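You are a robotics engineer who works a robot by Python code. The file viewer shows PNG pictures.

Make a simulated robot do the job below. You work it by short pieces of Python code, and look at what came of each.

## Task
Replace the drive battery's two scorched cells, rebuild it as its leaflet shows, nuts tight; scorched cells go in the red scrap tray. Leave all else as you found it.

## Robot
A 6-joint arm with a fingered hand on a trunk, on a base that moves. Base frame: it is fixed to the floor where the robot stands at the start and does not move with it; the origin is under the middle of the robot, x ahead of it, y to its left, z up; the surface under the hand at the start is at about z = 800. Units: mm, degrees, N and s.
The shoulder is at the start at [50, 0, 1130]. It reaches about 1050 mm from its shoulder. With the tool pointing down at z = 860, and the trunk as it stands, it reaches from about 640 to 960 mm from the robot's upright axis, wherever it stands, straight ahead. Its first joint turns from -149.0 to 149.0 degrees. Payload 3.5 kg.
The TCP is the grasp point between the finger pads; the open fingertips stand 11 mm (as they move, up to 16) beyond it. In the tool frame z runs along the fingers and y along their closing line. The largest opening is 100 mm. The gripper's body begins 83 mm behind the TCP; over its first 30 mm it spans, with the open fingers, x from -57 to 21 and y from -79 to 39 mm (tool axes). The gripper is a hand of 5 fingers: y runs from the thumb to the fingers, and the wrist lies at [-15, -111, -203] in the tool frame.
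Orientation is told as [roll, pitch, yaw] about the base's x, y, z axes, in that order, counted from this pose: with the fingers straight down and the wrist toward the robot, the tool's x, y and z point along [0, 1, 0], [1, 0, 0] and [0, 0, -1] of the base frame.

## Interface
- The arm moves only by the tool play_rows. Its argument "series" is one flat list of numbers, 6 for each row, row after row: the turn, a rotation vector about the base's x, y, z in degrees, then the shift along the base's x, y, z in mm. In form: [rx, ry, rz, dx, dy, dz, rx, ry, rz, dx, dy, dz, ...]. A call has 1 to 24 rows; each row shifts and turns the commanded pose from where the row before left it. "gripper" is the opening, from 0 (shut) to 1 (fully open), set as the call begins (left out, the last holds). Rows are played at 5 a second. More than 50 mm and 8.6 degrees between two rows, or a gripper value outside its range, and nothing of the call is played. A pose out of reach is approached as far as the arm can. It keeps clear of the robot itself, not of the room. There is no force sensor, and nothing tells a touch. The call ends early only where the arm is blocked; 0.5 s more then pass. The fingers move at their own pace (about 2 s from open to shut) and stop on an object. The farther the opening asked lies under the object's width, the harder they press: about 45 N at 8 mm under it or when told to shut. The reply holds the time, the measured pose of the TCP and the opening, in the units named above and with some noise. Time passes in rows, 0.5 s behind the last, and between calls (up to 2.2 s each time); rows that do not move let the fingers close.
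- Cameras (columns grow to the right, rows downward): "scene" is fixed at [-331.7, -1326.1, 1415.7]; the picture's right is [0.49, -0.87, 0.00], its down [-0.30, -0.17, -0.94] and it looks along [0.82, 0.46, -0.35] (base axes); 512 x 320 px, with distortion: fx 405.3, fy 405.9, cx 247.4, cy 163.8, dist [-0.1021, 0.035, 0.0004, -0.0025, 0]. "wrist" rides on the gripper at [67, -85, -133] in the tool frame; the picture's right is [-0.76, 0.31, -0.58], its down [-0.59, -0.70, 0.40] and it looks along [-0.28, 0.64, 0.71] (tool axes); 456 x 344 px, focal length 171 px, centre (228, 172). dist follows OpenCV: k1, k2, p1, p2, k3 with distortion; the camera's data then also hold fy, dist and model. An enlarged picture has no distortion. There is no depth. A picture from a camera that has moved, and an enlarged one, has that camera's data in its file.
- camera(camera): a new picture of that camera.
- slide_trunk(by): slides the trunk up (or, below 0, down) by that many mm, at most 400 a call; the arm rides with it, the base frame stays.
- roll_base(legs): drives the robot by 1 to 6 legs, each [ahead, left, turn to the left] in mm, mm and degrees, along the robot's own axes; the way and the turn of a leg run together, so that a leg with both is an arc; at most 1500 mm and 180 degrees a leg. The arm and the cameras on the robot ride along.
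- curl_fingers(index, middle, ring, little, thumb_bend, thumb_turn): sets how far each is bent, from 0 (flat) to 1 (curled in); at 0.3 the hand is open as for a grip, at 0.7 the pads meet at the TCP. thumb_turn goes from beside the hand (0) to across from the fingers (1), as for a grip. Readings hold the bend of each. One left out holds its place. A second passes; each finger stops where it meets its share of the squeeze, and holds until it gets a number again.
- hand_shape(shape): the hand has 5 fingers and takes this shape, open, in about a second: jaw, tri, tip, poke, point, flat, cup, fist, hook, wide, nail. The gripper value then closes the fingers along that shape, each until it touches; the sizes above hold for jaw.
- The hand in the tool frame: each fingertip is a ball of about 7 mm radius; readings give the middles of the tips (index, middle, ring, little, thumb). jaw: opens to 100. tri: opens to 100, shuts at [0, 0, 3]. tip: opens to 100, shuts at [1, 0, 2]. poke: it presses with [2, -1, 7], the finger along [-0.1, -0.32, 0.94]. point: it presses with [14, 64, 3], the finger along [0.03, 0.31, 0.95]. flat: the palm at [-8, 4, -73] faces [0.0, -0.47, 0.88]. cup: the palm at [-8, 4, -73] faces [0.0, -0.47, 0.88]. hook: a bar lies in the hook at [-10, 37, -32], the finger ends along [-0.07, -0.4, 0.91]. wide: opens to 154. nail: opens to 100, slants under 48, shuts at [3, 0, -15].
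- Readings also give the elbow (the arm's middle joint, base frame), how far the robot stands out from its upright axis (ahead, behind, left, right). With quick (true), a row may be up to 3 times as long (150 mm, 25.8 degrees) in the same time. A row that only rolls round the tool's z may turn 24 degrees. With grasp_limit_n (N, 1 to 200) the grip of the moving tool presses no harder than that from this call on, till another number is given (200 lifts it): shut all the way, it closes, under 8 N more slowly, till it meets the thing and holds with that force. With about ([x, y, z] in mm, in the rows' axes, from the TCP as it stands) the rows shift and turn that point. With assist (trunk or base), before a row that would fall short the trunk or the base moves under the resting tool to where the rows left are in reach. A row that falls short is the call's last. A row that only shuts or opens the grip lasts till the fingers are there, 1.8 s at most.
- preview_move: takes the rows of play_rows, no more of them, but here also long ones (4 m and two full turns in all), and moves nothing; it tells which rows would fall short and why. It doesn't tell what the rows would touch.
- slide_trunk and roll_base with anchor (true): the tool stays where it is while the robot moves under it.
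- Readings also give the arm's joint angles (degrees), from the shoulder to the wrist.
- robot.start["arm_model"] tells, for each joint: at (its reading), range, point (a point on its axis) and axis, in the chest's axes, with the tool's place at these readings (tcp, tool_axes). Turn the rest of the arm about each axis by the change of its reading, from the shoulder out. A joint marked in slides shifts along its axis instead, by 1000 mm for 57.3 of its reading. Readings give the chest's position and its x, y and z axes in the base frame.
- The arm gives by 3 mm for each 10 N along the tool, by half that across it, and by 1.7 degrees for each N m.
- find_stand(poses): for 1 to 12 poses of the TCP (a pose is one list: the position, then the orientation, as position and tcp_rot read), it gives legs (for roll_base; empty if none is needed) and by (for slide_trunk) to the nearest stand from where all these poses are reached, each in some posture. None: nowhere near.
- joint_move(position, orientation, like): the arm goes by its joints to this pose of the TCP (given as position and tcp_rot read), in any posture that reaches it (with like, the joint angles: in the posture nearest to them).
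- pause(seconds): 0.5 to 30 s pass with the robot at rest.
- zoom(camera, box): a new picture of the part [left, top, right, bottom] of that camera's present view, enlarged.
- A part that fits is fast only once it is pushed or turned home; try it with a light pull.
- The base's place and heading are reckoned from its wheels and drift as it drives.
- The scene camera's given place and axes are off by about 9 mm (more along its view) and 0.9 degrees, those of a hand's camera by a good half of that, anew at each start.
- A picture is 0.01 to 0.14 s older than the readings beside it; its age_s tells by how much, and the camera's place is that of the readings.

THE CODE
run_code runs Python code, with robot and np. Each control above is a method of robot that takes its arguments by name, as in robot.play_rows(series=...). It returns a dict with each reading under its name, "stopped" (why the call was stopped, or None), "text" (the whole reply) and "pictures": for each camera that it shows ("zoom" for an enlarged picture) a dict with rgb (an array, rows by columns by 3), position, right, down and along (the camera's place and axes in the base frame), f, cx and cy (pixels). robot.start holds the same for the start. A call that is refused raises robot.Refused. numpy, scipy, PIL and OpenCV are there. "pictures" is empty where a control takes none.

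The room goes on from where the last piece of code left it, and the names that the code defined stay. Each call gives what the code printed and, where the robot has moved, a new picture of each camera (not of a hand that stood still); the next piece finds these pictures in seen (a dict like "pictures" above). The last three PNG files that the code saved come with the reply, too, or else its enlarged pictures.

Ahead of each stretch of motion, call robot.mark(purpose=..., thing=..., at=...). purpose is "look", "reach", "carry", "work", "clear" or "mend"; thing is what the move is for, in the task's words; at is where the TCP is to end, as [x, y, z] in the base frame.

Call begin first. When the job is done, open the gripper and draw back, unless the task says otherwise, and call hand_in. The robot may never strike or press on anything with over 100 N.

Request:
begin()

```text
The code runs in /workdir/runs/start0.
time_s: 0.0
position: [741.2, -49.8, 1066.0]
tcp_rot: [0.0, 0.0, 0.1]
opening: 100.2
shape: jaw
bend: [0.3, 0.3, 0.3, 0.3, 0.3, 0.98]
fingertips: [[6.0, 54.5, -0.3], [-11.5, 57.5, 4.4], [-28.3, 57.3, 0.3], [-42.9, 53.4, -20.8], [0.1, -58.0, 2.5]]
joint angles: [6.5, 103.5, 0.0, 6.9, 4.2, -66.7, -6.9]
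elbow: [532.1, -52.3, 1246.2]
trunk travel left (down, up): [-625.0, 85.0]
robot x, y, heading: [2.3, -1.2, 0.0]
stands out: [813.0, 310.0, 310.0, 310.0]
chest position: [0.1, -0.3, 1130.1]
chest axes: [[1.0, 0.0, -0.0008], [0.0, 1.0, -0.0005], [0.0008, 0.0005, 1.0]]
at 0 s; pictures: scene, wrist
```

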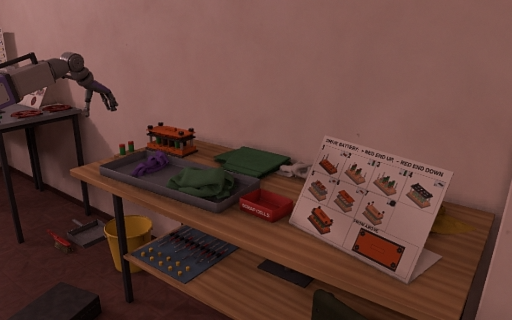

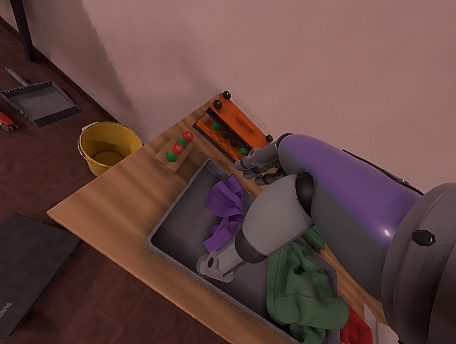

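```python
from PIL import Image
print(robot.start.keys())
print(robot.start['arm_model'])
for k,v in robot.start['pictures'].items():
    print(k,{a:b for a,b in v.items() if a!='rgb'})
def save(p,name,scale=1):
    im=Image.fromarray(np.asarray(p['rgb']).astype('uint8'))
    if scale!=1: im=im.resize((int(im.width*scale),int(im.height*scale)),Image.LANCZOS)
    im.save(name)
r=robot.zoom(camera='scene',box=[285,125,465,290]); 
print(r['text']); 
zl=r['pictures']['zoom']; print({a:b for a,b in zl.items() if a!='rgb'}, zl['rgb'].shape)
save(zl,'leaflet.png',2)
r=robot.zoom(camera='scene',box=[110,105,210,168]); zb=r['pictures']['zoom']; save(zb,'bat.png',2)
```

```text
dict_keys(['stopped', 'text', 'time_s', 'position', 'tcp_rot', 'opening', 'shape', 'bend', 'fingertips', 'joint angles', 'elbow', 'trunk travel left (down, up)', 'robot x, y, heading', 'stands out', 'chest position', 'chest axes', 'pictures', 'arm_model'])
{'at': [6.49, 103.5, 0.0, 6.88, 4.25, -66.73, -6.86], 'range': [[-147.0, 147.0], [38.0, 138.0], [0.0, 0.0], [0.0, 19.0], [-164.0, 164.0], [-115.0, 115.0], [-172.0, 172.0]], 'point': [[49.2, -0.5, -129.6], [49.0, -0.6, 0.4], [396.8, -40.2, 84.6], [532.1, -55.6, 117.4], [532.1, -55.6, 117.4], [628.7, -66.6, 140.9], [667.9, -66.6, 89.0]], 'axis': [[0.0008, 0.0005, -1.0], [-0.113, -0.9936, -0.0006], [0.0, 0.0, 0.0], [0.966, -0.11, 0.2341], [0.966, -0.11, 0.2341], [-0.0955, -0.9928, -0.0726], [0.6024, 0.0004, -0.7982]], 'slides': [False, False, False, True, False, False, False], 'tcp': [740.1, -51.5, -62.0], 'tool_axes': [[0.0001, 1.0, 0.0006], [1.0, -0.0001, 0.0008], [0.0008, 0.0006, -1.0]]}
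scene {'position': array([ -331.7, -1326.1,  1415.7]), 'right': array([ 0.487 , -0.8734,  0.    ]), 'down': array([-0.3043, -0.1697, -0.9373]), 'along': array([ 0.8187,  0.4565, -0.3484]), 'f': 405.3, 'cx': 247.4, 'cy': 163.8, 'fy': 405.9, 'dist': array([-0.1021,  0.035 ,  0.0004, -0.0025,  0.    ]), 'model': 'radial', 'age_s': 0.094}
wrist {'position': array([ 658.7,   16.7, 1199.2]), 'right': array([ 0.3054, -0.7582,  0.576 ]), 'down': array([-0.7034, -0.5874, -0.4003]), 'along': array([ 0.6418, -0.2829, -0.7128]), 'f': 171.4, 'cx': 228.0, 'cy': 172.0, 'age_s': 0.079}
1.87 times; it has an f, cx and cy of its own
{'position': array([ -331.7, -1326.1,  1415.7]), 'right': array([ 0.487 , -0.8734,  0.    ]), 'down': array([-0.3043, -0.1697, -0.9373]), 'along': array([ 0.8187,  0.4565, -0.3484]), 'f': 757.7, 'cx': 8.6, 'cy': 74.9, 'age_s': 0.094} (320, 512, 3)
at 0 s; pictures: leaflet.png, bat.png
```

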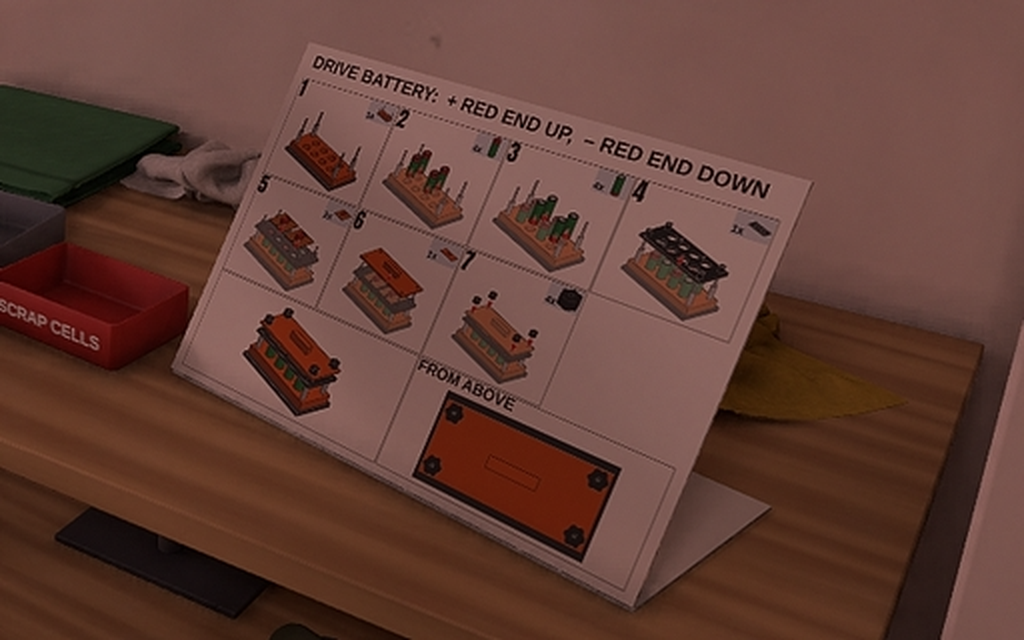

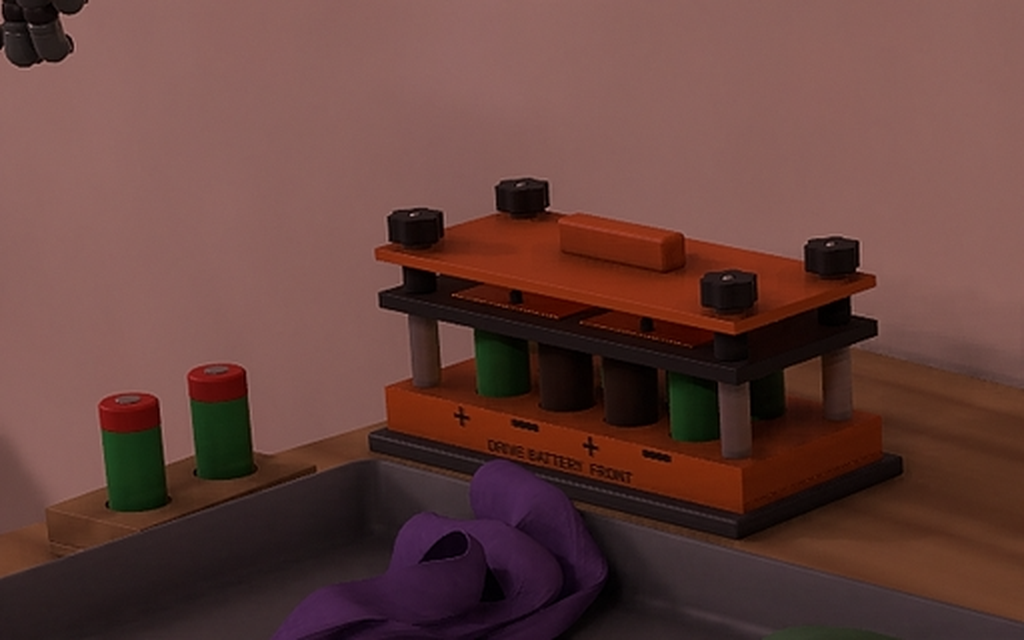

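```python
def z(cam,box,name,scale=2,gain=1.0):
    r=robot.zoom(camera=cam,box=box); p=r['pictures']['zoom']
    a=np.clip(np.asarray(p['rgb']).astype(float)*gain,0,255).astype('uint8')
    im=Image.fromarray(a); im=im.resize((int(im.width*scale),int(im.height*scale)),Image.LANCZOS); im.save(name)
    return p
z('scene',[310,140,395,193],'l1.png',2.5,1.7)
z('scene',[365,155,450,208],'l2.png',2.5,1.7)
z('scene',[300,168,385,221],'l3.png',2.5,1.7)
```

```text
at 0 s; pictures: l1.png, l2.png, l3.png
```

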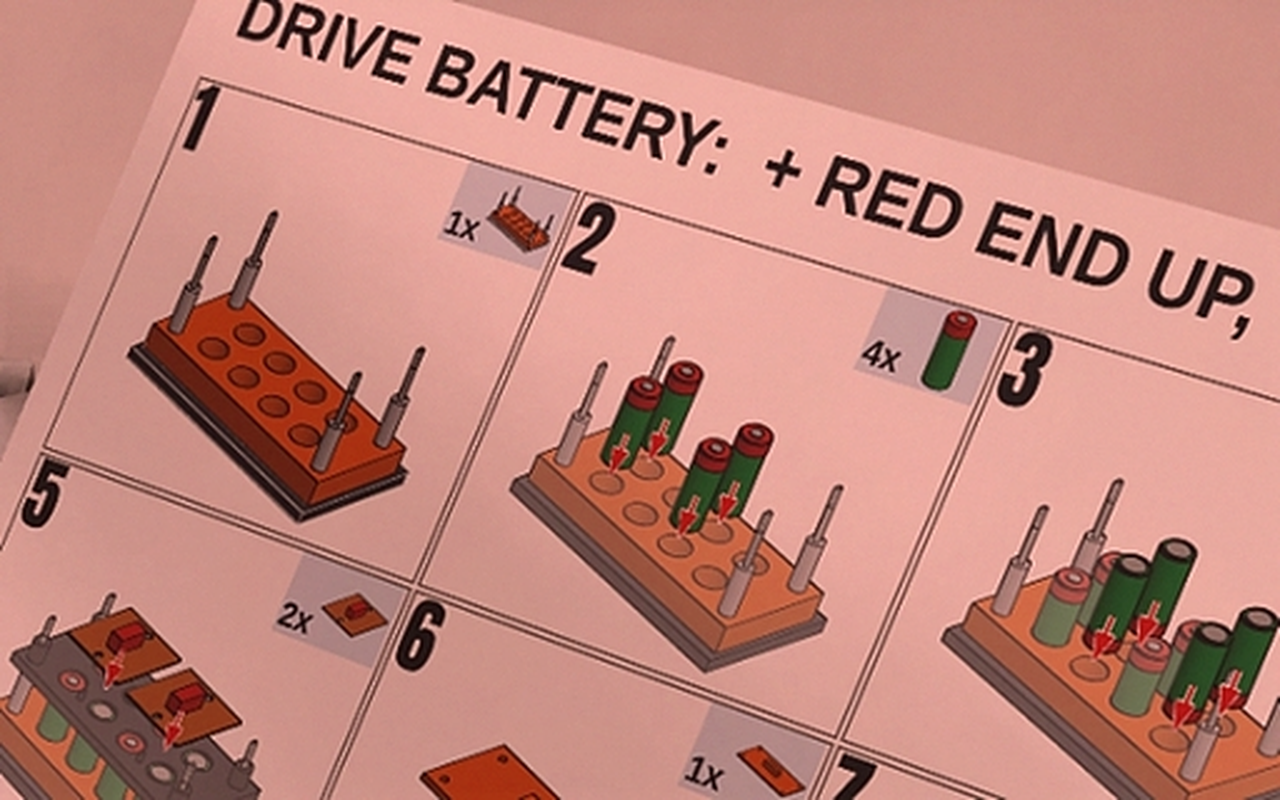

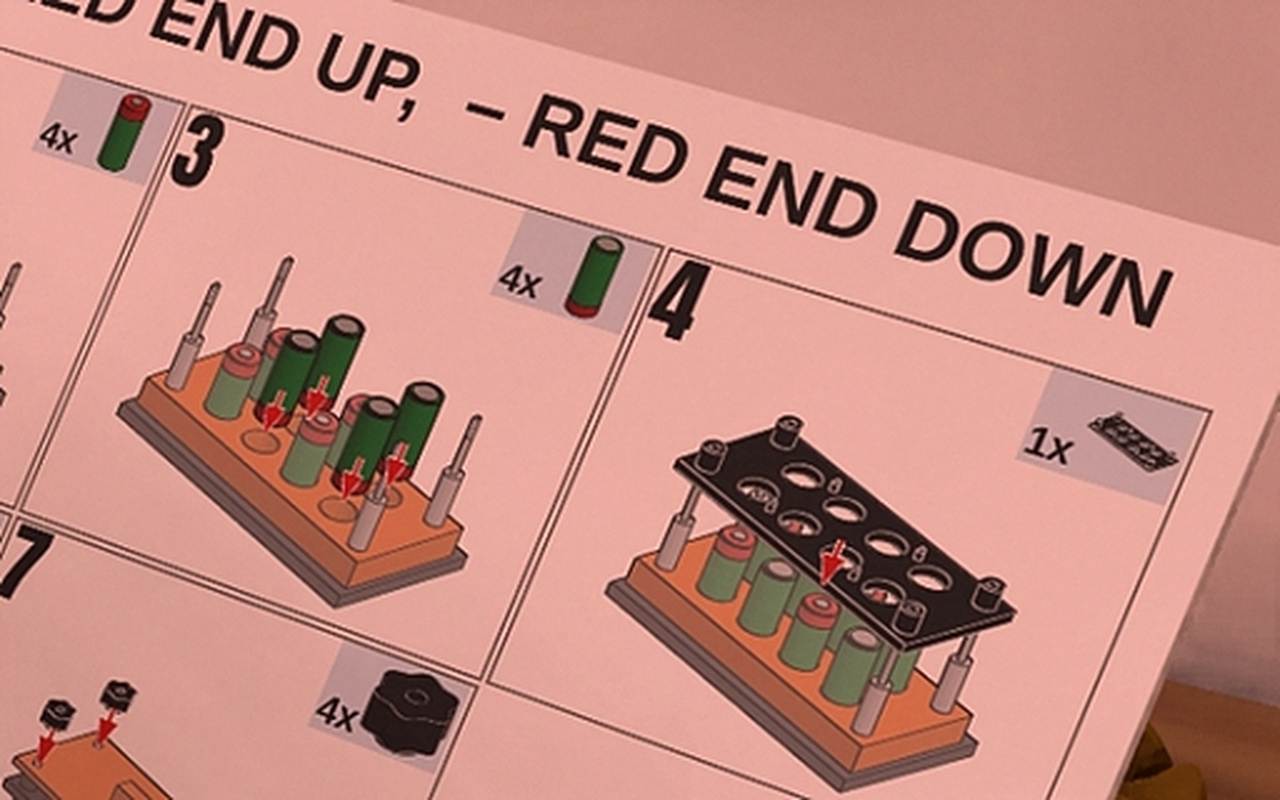

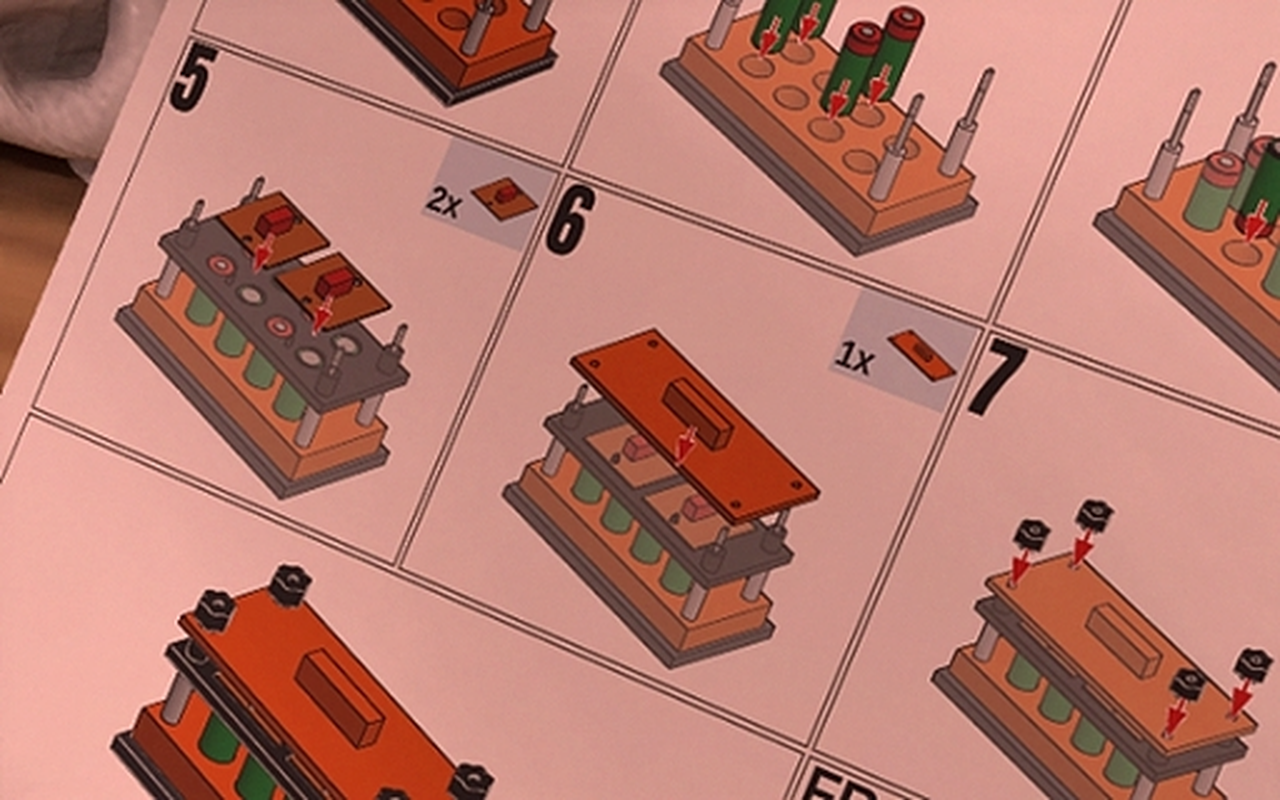

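```python
S1=z('scene',[132,112,212,162],'s1.png',2.5,1.8)
W1=z('wrist',[150,80,290,186],'w1.png',2.5,1.5)
S2=z('scene',[60,100,320,262],'s2.png',2.5,1.6)
for p in (S1,W1,S2): print({a:b for a,b in p.items() if a!='rgb'}, p['rgb'].shape)
```

```text
{'position': array([ -331.7, -1326.1,  1415.7]), 'right': array([ 0.487 , -0.8734,  0.    ]), 'down': array([-0.3043, -0.1697, -0.9373]), 'along': array([ 0.8187,  0.4565, -0.3484]), 'f': 2565.1, 'cx': 736.0, 'cy': 330.8, 'age_s': 0.094} (320, 512, 3)
{'position': array([ 658.7,   16.7, 1199.2]), 'right': array([ 0.3054, -0.7582,  0.576 ]), 'down': array([-0.7034, -0.5874, -0.4003]), 'along': array([ 0.6418, -0.2829, -0.7128]), 'f': 556.4, 'cx': 254.0, 'cy': 298.6, 'age_s': 0.079} (344, 456, 3)
{'position': array([ -331.7, -1326.1,  1415.7]), 'right': array([ 0.487 , -0.8734,  0.    ]), 'down': array([-0.3043, -0.1697, -0.9373]), 'along': array([ 0.8187,  0.4565, -0.3484]), 'f': 783.0, 'cx': 370.1, 'cy': 125.9, 'age_s': 0.094} (320, 512, 3)
at 0 s; pictures: s1.png, w1.png, s2.png
```

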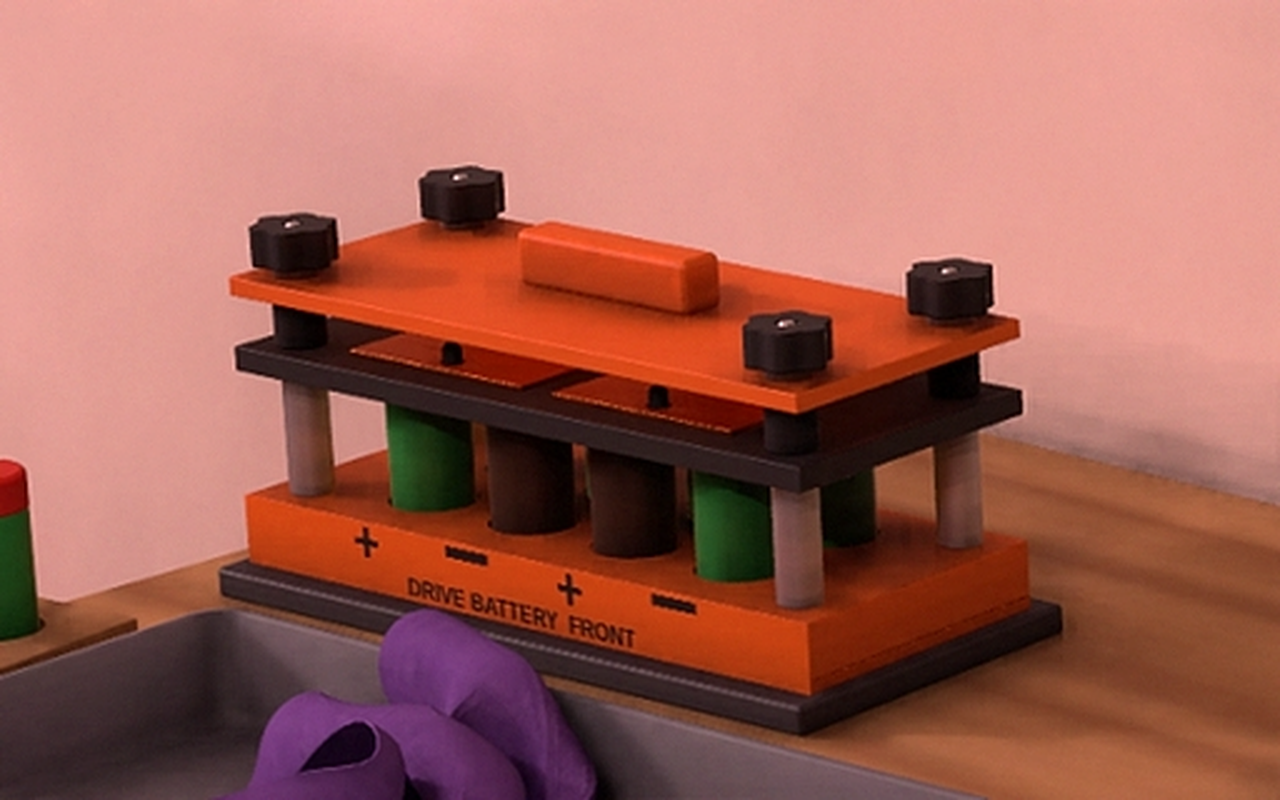

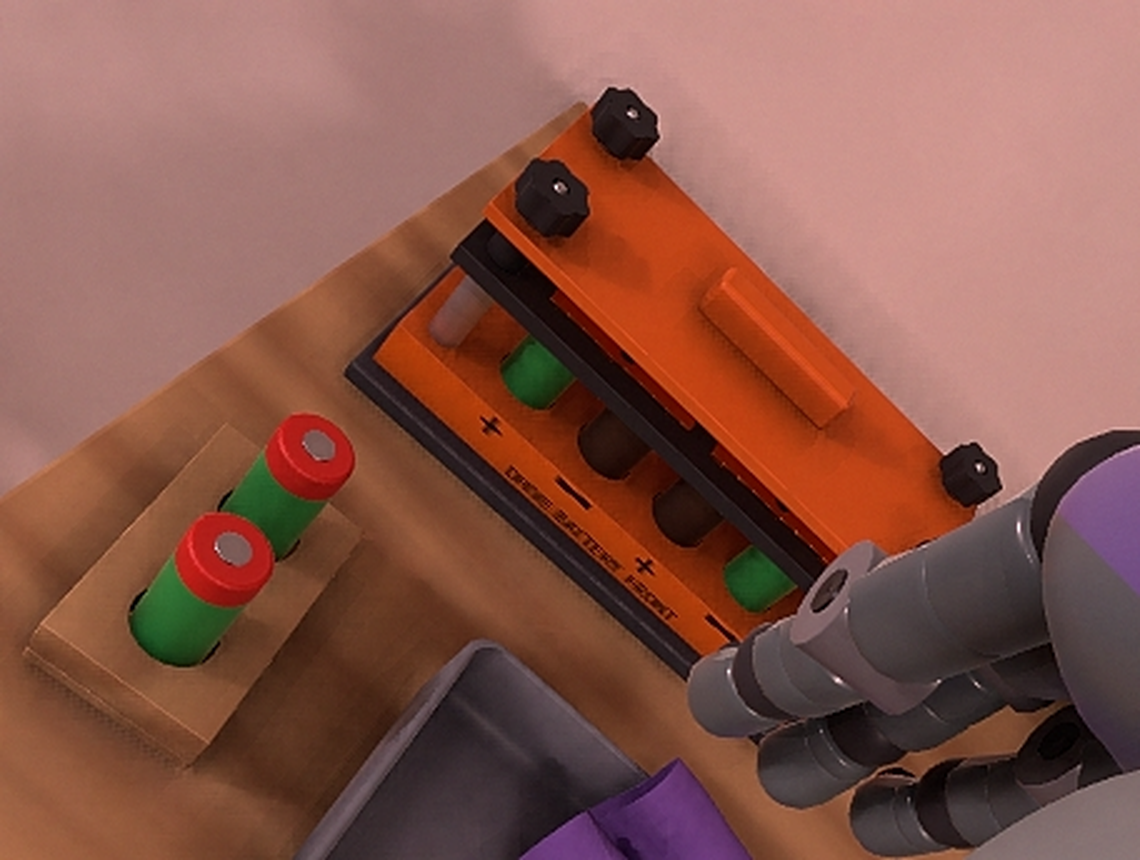

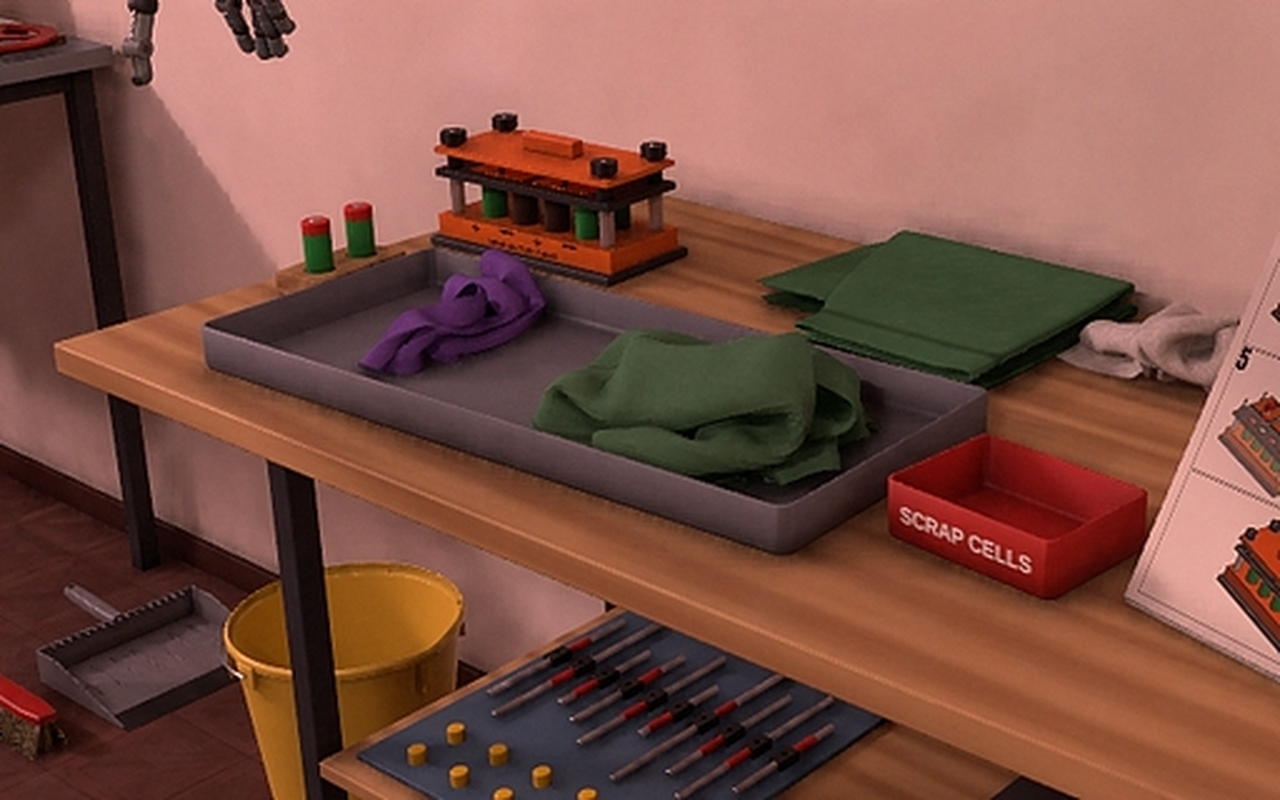

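```python
def ray(p,u,v,s=2.5):
    # u,v in scaled picture (pixel centres)
    u=(u+0.5)/s-0.5; v=(v+0.5)/s-0.5
    d=np.array(p['along'])+np.array(p['right'])*(u-p['cx'])/p['f']+np.array(p['down'])*(v-p['cy'])/p['f']
    return np.array(p['position'],float), d/np.linalg.norm(d)
def tri(*rays):
    A=np.zeros((3,3)); b=np.zeros(3)
    for o,d in rays:
        M=np.eye(3)-np.outer(d,d); A+=M; b+=M@o
    x=np.linalg.solve(A,b)
    return x,[float(np.linalg.norm(np.cross(x-o,d))) for o,d in rays]
def onz(p,u,v,zz,s=2.5):
    o,d=ray(p,u,v,s); return o+d*(zz-o[2])/d[2]
def proj(p,X,s=2.5):
    X=np.asarray(X,float)-np.array(p['position']); w=X@np.array(p['along'])
    u=p['cx']+p['f']*(X@np.array(p['right']))/w; v=p['cy']+p['f']*(X@np.array(p['down']))/w
    return np.stack([(u+0.5)*s-0.5,(v+0.5)*s-0.5],-1)
np.set_printoptions(precision=1,suppress=True)
pairs={'nutFL':((291,224),(561,188)),'nutBL':((460,177),(632,113)),'nutBR':((948,270),(981,468)),
'lidFL':((230,277),(487,205)),'baseFL top':((220,570),(346,371)),'orangeFL':((246,495),(383,343)),'plus1':((366,542),(490,426)),'plus3':((569,589),(645,566)),'blackFL':((236,345),(452,254))}
for k,(a,b) in pairs.items(): print(k,*tri(ray(S1,*a),ray(W1,*b)))
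print('cell near',*tri(ray(S2,315,218),ray(W1,233,548)))
print('cell far',*tri(ray(S2,358,205),ray(W1,319,445)))
for k,a in {'tableFL':(55,343),'tray FL':(205,328),'trayFR':(780,510),'trayBR':(986,392),'trayBL':(435,249),'scrapFL':(889,475),'scrapFR':(1048,540),'scrapBR':(1147,490),'scrapBL':(987,434),'table back':(680,198),'cloth1':(762,282),'cloth2':(905,232),'cloth3':(797,325),'cloth4':(985,388)}.items():
    print(k,onz(S2,*a,800),onz(S2,*a,840))
```

```text
nutFL [1103.3   14.9  908.6] [4.560230678521378, 4.560230678521538]
nutBL [1175.9   10.6  907.8] [4.7828037865953785, 4.782803786595353]
nutBR [1161.1 -189.9  907.8] [4.463048134053257, 4.463048134053045]
lidFL [1091.8   31.1  891.6] [3.778332824506923, 3.7783328245068617]
baseFL top [1080.7   36.3  798.1] [2.528443001726503, 2.528443001726421]
orangeFL [1086.4   30.6  819.9] [0.06993411741189966, 0.06993411741211725]
plus1 [1087.5  -19.8  815.8] [4.328947001379949, 4.328947001379673]
plus3 [1081.4 -104.2  816.1] [4.39451110376211, 4.39451110376199]
blackFL [1089.5   30.3  869.1] [2.1025621600046085, 2.102562160004518]
cell near [922.1  26.5 863.6] [3.0993095336804926, 3.0993095336804024]
cell far [977.   25.8 862.2] [3.5404133321891, 3.54041333218946]
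tableFL [686.2 109.  800. ] [620.   15.7 840. ]
tray FL [775.7  24.  800. ] [703.7 -63.7 840. ]
trayFR [ 717.1 -622.2  800. ] [ 649.  -667.9  840. ]
trayBR [ 982.3 -649.5  800. ] [ 897.  -693.5  840. ]
trayBL [1043.2   -0.9  800. ] [953.9 -87.  840. ]
scrapFL [ 805.7 -660.5  800. ] [ 731.8 -703.8  840. ]
scrapFR [ 767.8 -809.4  800. ] [ 696.4 -843.   840. ]
scrapBR [ 875.  -837.5  800. ] [ 796.6 -869.3  840. ]
scrapBL [ 907.6 -689.3  800. ] [ 827.1 -730.7  840. ]
table back [1303.3 -111.2  800. ] [1197.1 -190.1  840. ]
cloth1 [1119.  -339.5  800. ] [1024.8 -403.6  840. ]
cloth2 [1318.2 -381.6  800. ] [1211. -443.  840.]
cloth3 [1037.9 -430.8  800. ] [ 948.9 -489.   840. ]
cloth4 [ 989.5 -644.9  800. ] [ 903.7 -689.1  840. ]
at 0 s; pictures: none, as the robot has not moved
```

```python
S3=z('scene',[0,160,256,320],'s3.png',2.5,2.0)
W2=z('wrist',[0,100,260,344],'w2.png',2.5,1.8)
W3=z('wrist',[140,130,400,344],'w3.png',2.5,1.6)
```

```text
at 0 s; pictures: s3.png, w2.png, w3.png
```

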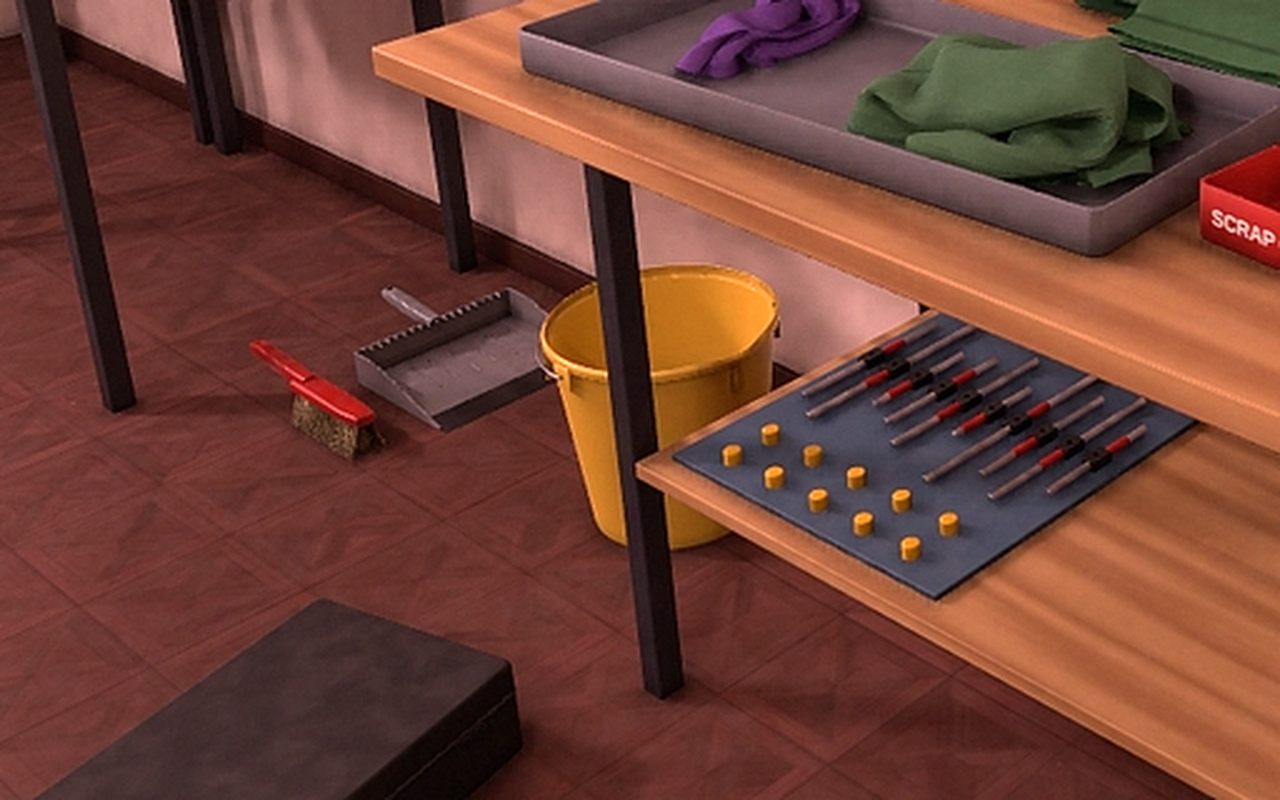

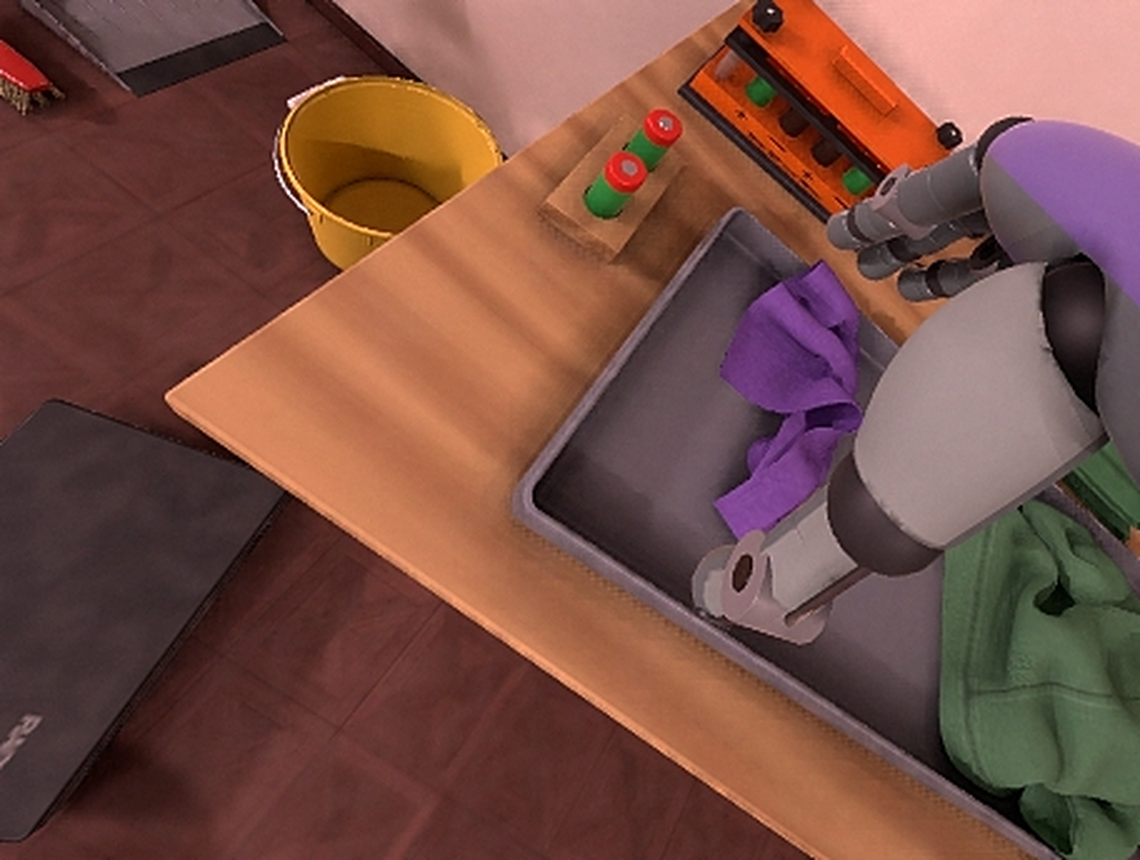

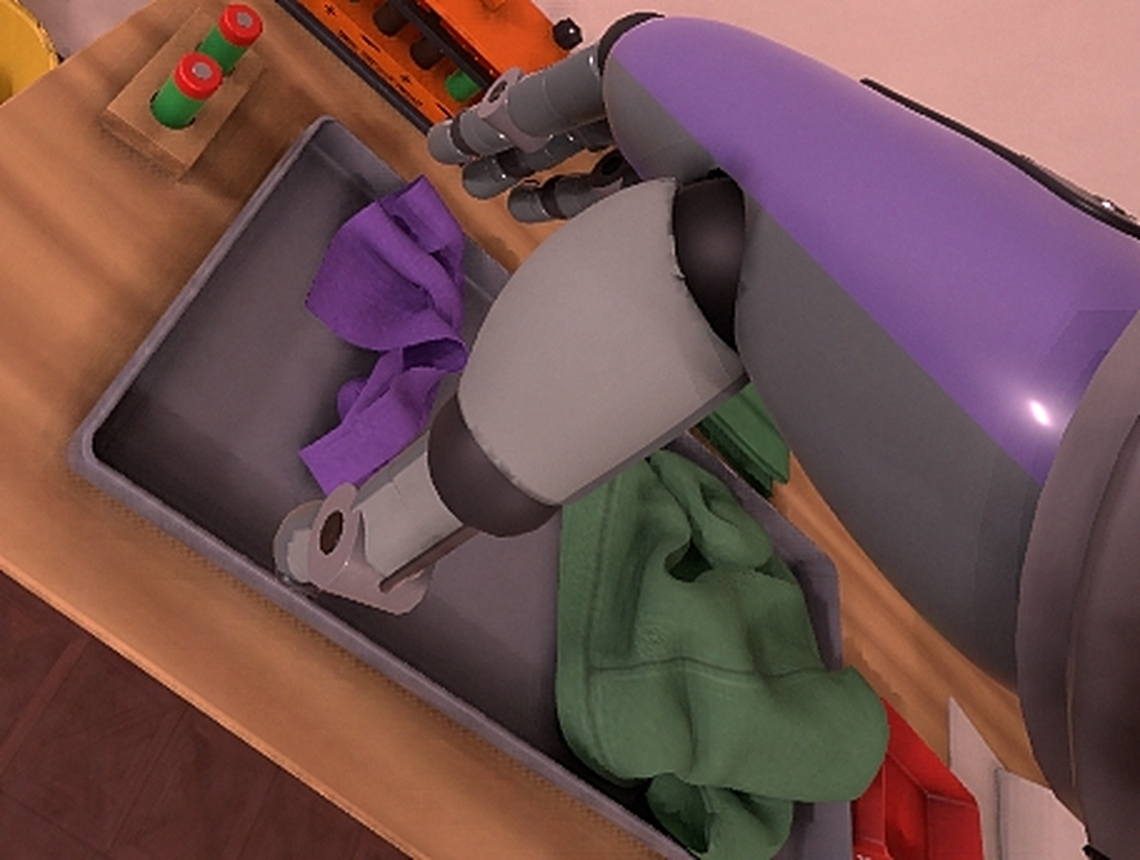

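```python
print('box a',*tri(ray(S3,322,600),ray(W2,52,400)))
print('box b',*tri(ray(S3,510,660),ray(W2,290,490)))
print('box b floor',onz(S3,522,748,0))
for zz in (60,80,100): print(zz,onz(S3,322,600,zz),onz(S3,510,660,zz),onz(S3,40,799,zz),'w',onz(W2,52,400,zz),onz(W2,290,490,zz),onz(W2,25,840,zz))
print('leg',onz(S3,662,698,0),'bucket',onz(S3,670,548,0))
print('table corner',*tri(ray(S3,373,48),ray(W2,166,398)))
print('tray corner',*tri(ray(S3,521,30),ray(W2,520,497)))
print('tray corner BL',*tri(ray(S2,435,249),ray(W2,737,209)))
for zz in (790,800):
  print(zz,'edge',onz(W2,166,398,zz),onz(W2,500,612,zz),onz(W2,870,859,zz),onz(W2,750,2,zz))
  print('edge S',onz(S3,373,48,zz),onz(S3,800,222,zz),onz(S3,1279,400,zz))
print(onz(S3,637,464,350),onz(S3,637,464,400))
```

```text
box a [723.  397.   88.8] [3.575916139943325, 3.575916139943386]
box b [742.9 126.5 101.6] [3.5223484888090004, 3.5223484888088654]
box b floor [731.1 119.6   0. ]
60 [743.5 437.3  60. ] [773.9 174.6  60. ] [410.4 408.4  60. ] w [727.5 404.5  60. ] [749.  128.6  60. ] [390.7  94.4  60. ]
80 [727.6 411.3  80. ] [757.6 152.5  80. ] [399.5 382.8  80. ] w [726.3 397.7  80. ] [747.4 126.6  80. ] [395.4  93.   80. ]
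100 [711.8 385.3 100. ] [741.3 130.4 100. ] [388.6 357.2 100. ] w [725.1 390.9 100. ] [745.8 124.6 100. ] [400.1  91.7 100. ]
leg [858.9  48.5   0. ] bucket [1061.5  235.6    0. ]
table corner [701.1 127.1 790.5] [1.8838503005321998, 1.8838503005327725]
tray corner [727.7 -35.1 828.9] [0.9800137632690749, 0.9800137632689319]
tray corner BL [984.9 -59.  827.9] [1.909603716765591, 1.9096037167658169]
790 edge [702.7 126.  790. ] [682.4 -65.4 790. ] [ 647.5 -354.5  790. ] [1281.    37.7  790. ]
edge S [700.7 129.8 790. ] [ 618.4 -434.6  790. ] [ 573.4 -850.   790. ]
800 edge [701.6 123.4 800. ] [681.8 -63.4 800. ] [ 647.8 -345.4  800. ] [1265.8   37.2  800. ]
edge S [684.2 106.5 800. ] [ 603.2 -448.9  800. ] [ 559.  -857.6  800. ]
[801.8 -23.9 350. ] [748.6 -85.  400. ]
at 0 s; pictures: none, as the robot has not moved
```

```python
import cv2
from scipy.spatial.transform import Rotation as Rot
from scipy.optimize import least_squares
from PIL import ImageDraw
def ortho(p,x0,x1,y0,y1,zz,res=1.0,gain=1.6,grid=50):
    xs=np.arange(x1,x0,-res); ys=np.arange(y1,y0,-res)
    X,Y=np.meshgrid(xs,ys,indexing='ij')
    P=np.stack([X,Y,np.full_like(X,zz,dtype=float)],-1)
    uv=proj(p,P,1).astype('float32')
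    a=cv2.remap(np.asarray(p['rgb']).astype('uint8'),uv[...,0],uv[...,1],cv2.INTER_CUBIC)
    im=Image.fromarray(np.clip(a*gain,0,255).astype('uint8')); d=ImageDraw.Draw(im)
    if grid:
        for x in range(int(np.ceil(x0/grid)*grid),int(x1),grid):
            d.line([(0,(x1-x)/res),(im.width,(x1-x)/res)],fill=(255,255,255),width=1); d.text((2,(x1-x)/res),str(x),fill=(255,255,0))
        for y in range(int(np.ceil(y0/grid)*grid),int(y1),grid):
            d.line([((y1-y)/res,0),((y1-y)/res,im.height)],fill=(255,255,255),width=1); d.text(((y1-y)/res+2,2),str(y),fill=(255,255,0))
    return im
ortho(S2,550,1400,-950,200,790,res=0.9,grid=100).save('o1.png')
ortho(robot.start['pictures']['wrist'],550,1400,-950,200,790,res=0.9,grid=100).save('o2.png')

AM=robot.start['arm_model']
R0=np.array([[0,1,0],[1,0,0],[0,0,-1.]]).T  # columns: tool axes at zero orientation
def Rrpy(rpy): return Rot.from_euler('xyz',rpy,degrees=True).as_matrix()@R0
def rpy_of(R): return Rot.from_matrix(R@R0.T).as_euler('xyz',degrees=True)
def fk(q):
    R=np.eye(3); t=np.zeros(3)
    for i in range(7):
        d=q[i]-AM['at'][i]; ax=np.array(AM['axis'][i]); pt=np.array(AM['point'][i])
        if np.linalg.norm(ax)<0.5: continue
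        ax=ax/np.linalg.norm(ax)
        if AM['slides'][i]: Ri=np.eye(3); ti=ax*d*1000/57.3
        else: Ri=Rot.from_rotvec(ax*np.radians(d)).as_matrix(); ti=pt-Ri@pt
        t=R@ti+t; R=R@Ri
    return R@np.array(AM['tcp'])+t, R@np.array(AM['tool_axes']).T
def ik(P,R,chest,head,q0=None):
    Rc=Rot.from_euler('z',head,degrees=True).as_matrix()
    Pc=Rc.T@(np.array(P)-chest); Rr=Rc.T@R
    idx=[0,1,3,4,5,6]
    q0=np.array(AM['at'] if q0 is None else q0,float)
    def f(x):
        q=q0.copy(); q[idx]=x; p,r=fk(q)
        return np.r_[p-Pc,200*Rot.from_matrix(r@Rr.T).as_rotvec()]
    s=least_squares(f,q0[idx]); q=q0.copy(); q[idx]=s.x
    ok=all(AM['range'][i][0]<=q[i]<=AM['range'][i][1] for i in idx) and s.cost<0.5
    return q,ok
nuts0={'FL':[1103,15,900],'BL':[1176,11,900],'BR':[1161,-190,900],'FR':[1089,-186,900]}
for base in ([330,-250],[370,-250],[400,-250]):
  print(base)
  for k,P in nuts0.items():
    oks=[]
    for sg in (1,-1):
        q=None
        for yw in range(0,181,10):
            q,ok=ik(P,Rrpy([0,0,sg*yw]),np.r_[base,1130],0,q)
            if not ok: oks.append((sg*(yw-10),q.round(0).tolist())); break
    print(k,oks)
```

```text
[330, -250]
FL [(110, [-13.0, 88.0, 0.0, 19.0, 36.0, -99.0, -105.0]), (-90, [-27.0, 88.0, 0.0, 20.0, -31.0, -110.0, 122.0])]
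BL [(80, [-10.0, 88.0, 0.0, 20.0, 37.0, -82.0, -83.0]), (-60, [-26.0, 88.0, 0.0, 20.0, -37.0, -92.0, 96.0])]
BR [(90, [3.0, 88.0, 0.0, 19.0, 36.0, -96.0, -102.0]), (-100, [-12.0, 88.0, 0.0, 20.0, -32.0, -107.0, 118.0])]
FR [(130, [-0.0, 88.0, 0.0, 19.0, 26.0, -116.0, -134.0]), (-120, [-12.0, 88.0, 0.0, 18.0, -25.0, -116.0, 136.0])]
[370, -250]
FL [(140, [-16.0, 88.0, 0.0, 19.0, 28.0, -113.0, -129.0]), (-110, [-27.0, 88.0, 0.0, 19.0, -22.0, -119.0, 142.0])]
BL [(100, [-11.0, 88.0, 0.0, 20.0, 37.0, -94.0, -98.0]), (-70, [-27.0, 88.0, 0.0, 19.0, -36.0, -99.0, 105.0])]
BR [(120, [1.0, 88.0, 0.0, 20.0, 29.0, -112.0, -126.0]), (-120, [-11.0, 88.0, 0.0, 19.0, -25.0, -116.0, 135.0])]
FR [(130, [-0.0, 88.0, 0.0, 16.0, 26.0, -115.0, -134.0]), (-120, [-12.0, 88.0, 0.0, 15.0, -24.0, -117.0, 137.0])]
[400, -250]
FL [(150, [-18.0, 88.0, 0.0, 18.0, 24.0, -117.0, -137.0]), (-100, [-29.0, 88.0, 0.0, 17.0, -26.0, -115.0, 134.0])]
BL [(110, [-12.0, 88.0, 0.0, 19.0, 35.0, -99.0, -105.0]), (-90, [-27.0, 88.0, 0.0, 20.0, -31.0, -110.0, 122.0])]
BR [(130, [-0.0, 88.0, 0.0, 19.0, 25.0, -116.0, -134.0]), (-120, [-11.0, 88.0, 0.0, 18.0, -25.0, -116.0, 136.0])]
FR [(130, [-0.0, 88.0, 0.0, 15.0, 26.0, -115.0, -134.0]), (-120, [-13.0, 88.0, 0.0, 14.0, -24.0, -117.0, 138.0])]
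at 0 s; pictures: o1.png, o2.png
```

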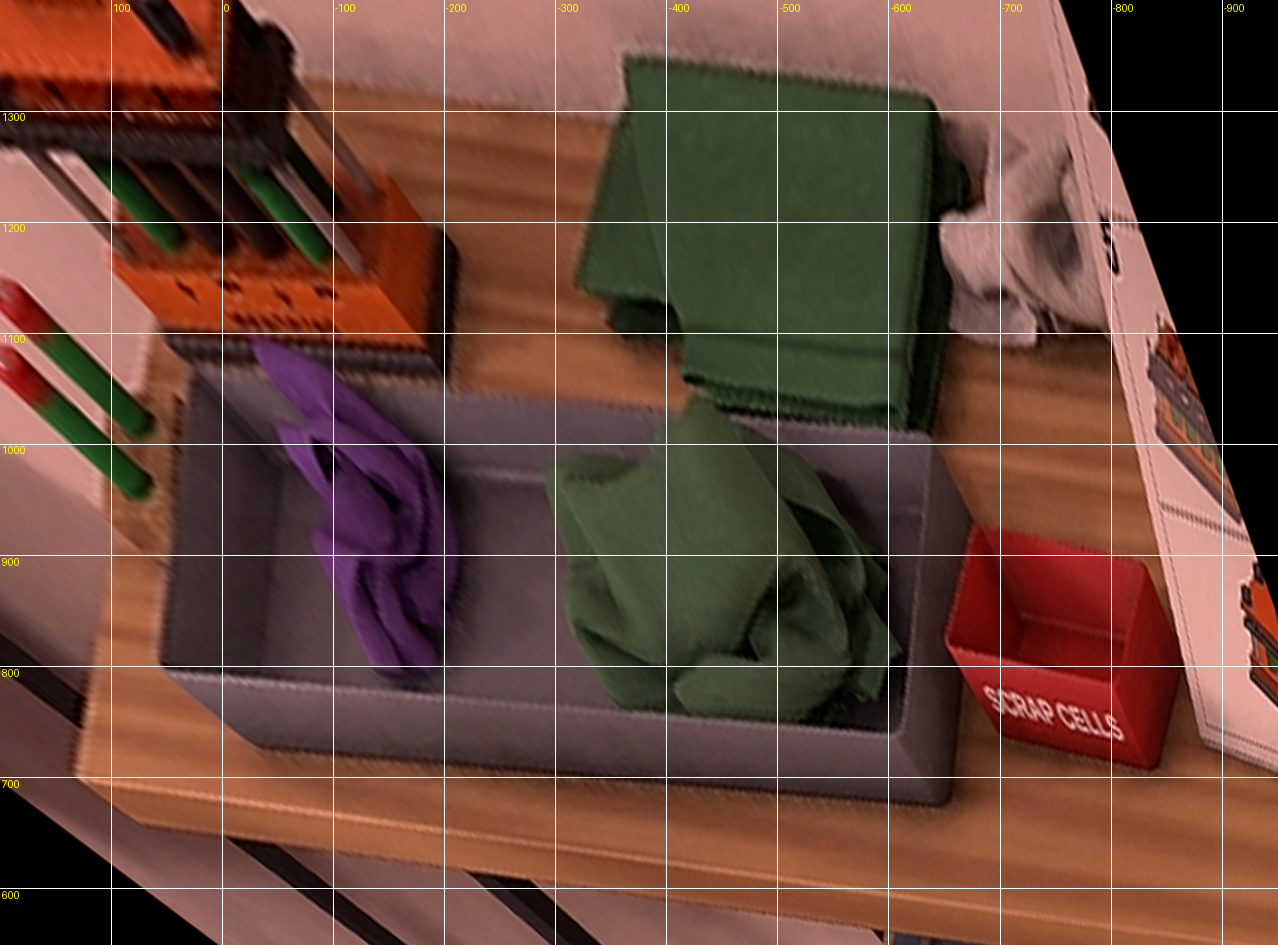

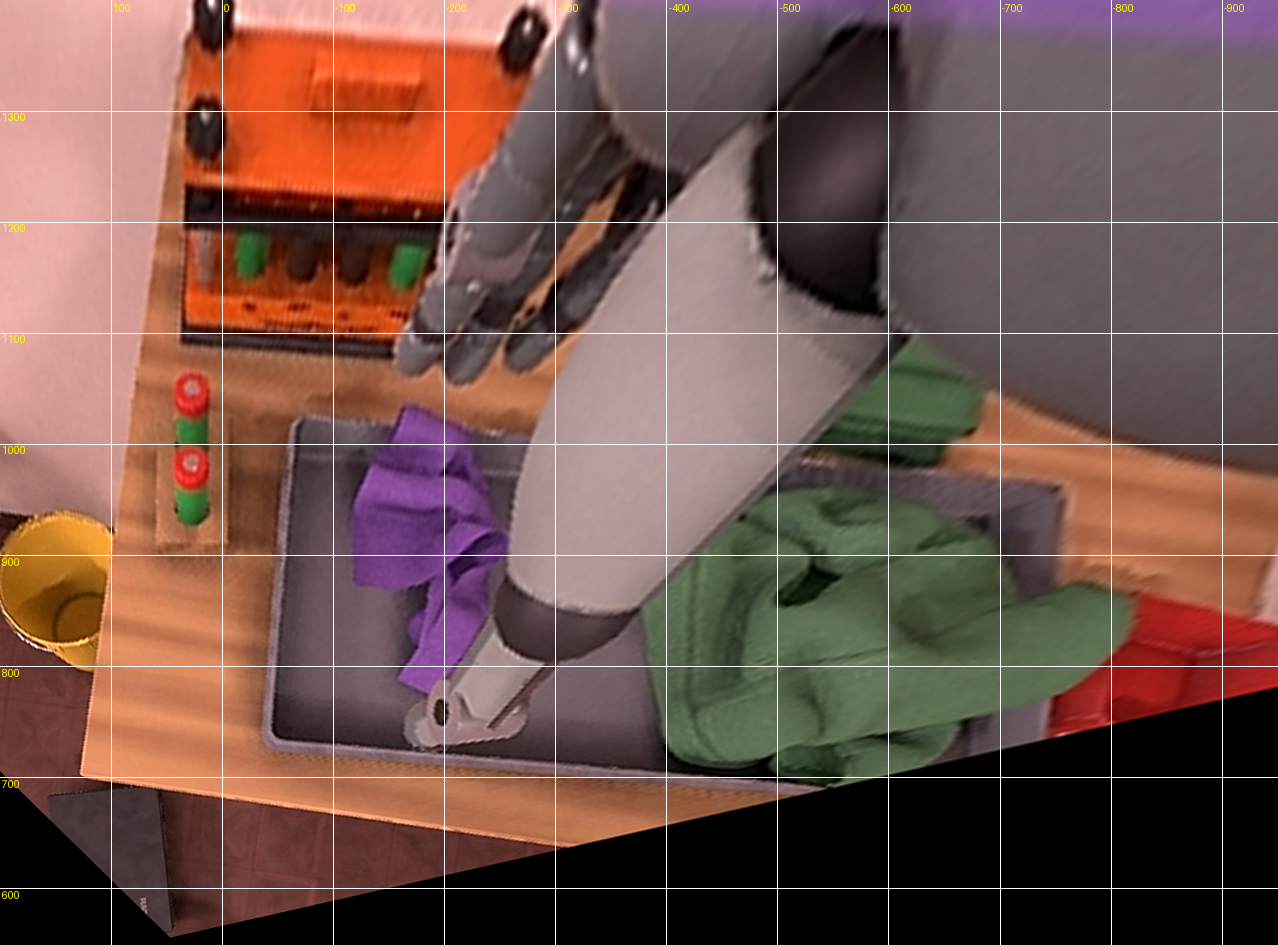

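```python
robot.mark(purpose='reach',thing='drive battery',at=[1125,-295,1066])
r=robot.roll_base(legs=[[60,-245,0]])
print(r['text'])
```

```text
time_s: 2.1
position: [801.9, -295.5, 1066.7]
tcp_rot: [0.0, 0.0, 0.1]
opening: 100.2
shape: jaw
bend: [0.3, 0.3, 0.3, 0.3, 0.3, 0.98]
fingertips: [[6.0, 54.5, -0.3], [-11.5, 57.5, 4.4], [-28.3, 57.3, 0.3], [-42.9, 53.4, -20.8], [0.1, -58.0, 2.5]]
joint angles: [6.5, 103.5, 0.0, 6.9, 4.2, -66.8, -6.8]
elbow: [593.1, -299.3, 1246.5]
trunk travel left (down, up): [-625.0, 85.0]
robot x, y, heading: [56.4, -248.3, 0.1]
stands out: [813.0, 336.0, 317.0, 317.0]
chest position: [59.0, -246.7, 1128.6]
chest axes: [[1.0, -0.0006, -0.0009], [0.0006, 1.0, -0.0004], [0.0009, 0.0004, 1.0]]
at 2 s; pictures: scene, wrist
```

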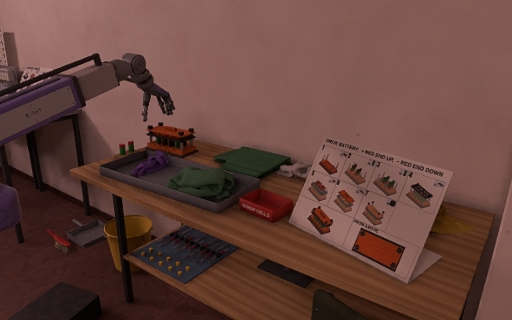

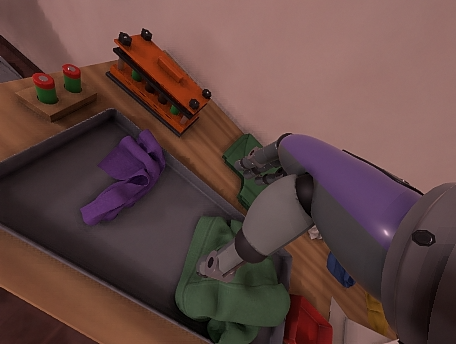

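```python
S4=z('scene',[0,40,200,320],'s4.png',2.5,2.0)
W4=z('wrist',[90,20,230,146],'w4.png',2.5,1.5)
W5=z('wrist',[0,40,140,146],'w5.png',2.5,1.5)
print(S4['rgb'].shape)
```

```text
(320, 512, 3)
at 2 s; pictures: s4.png, w4.png, w5.png
```

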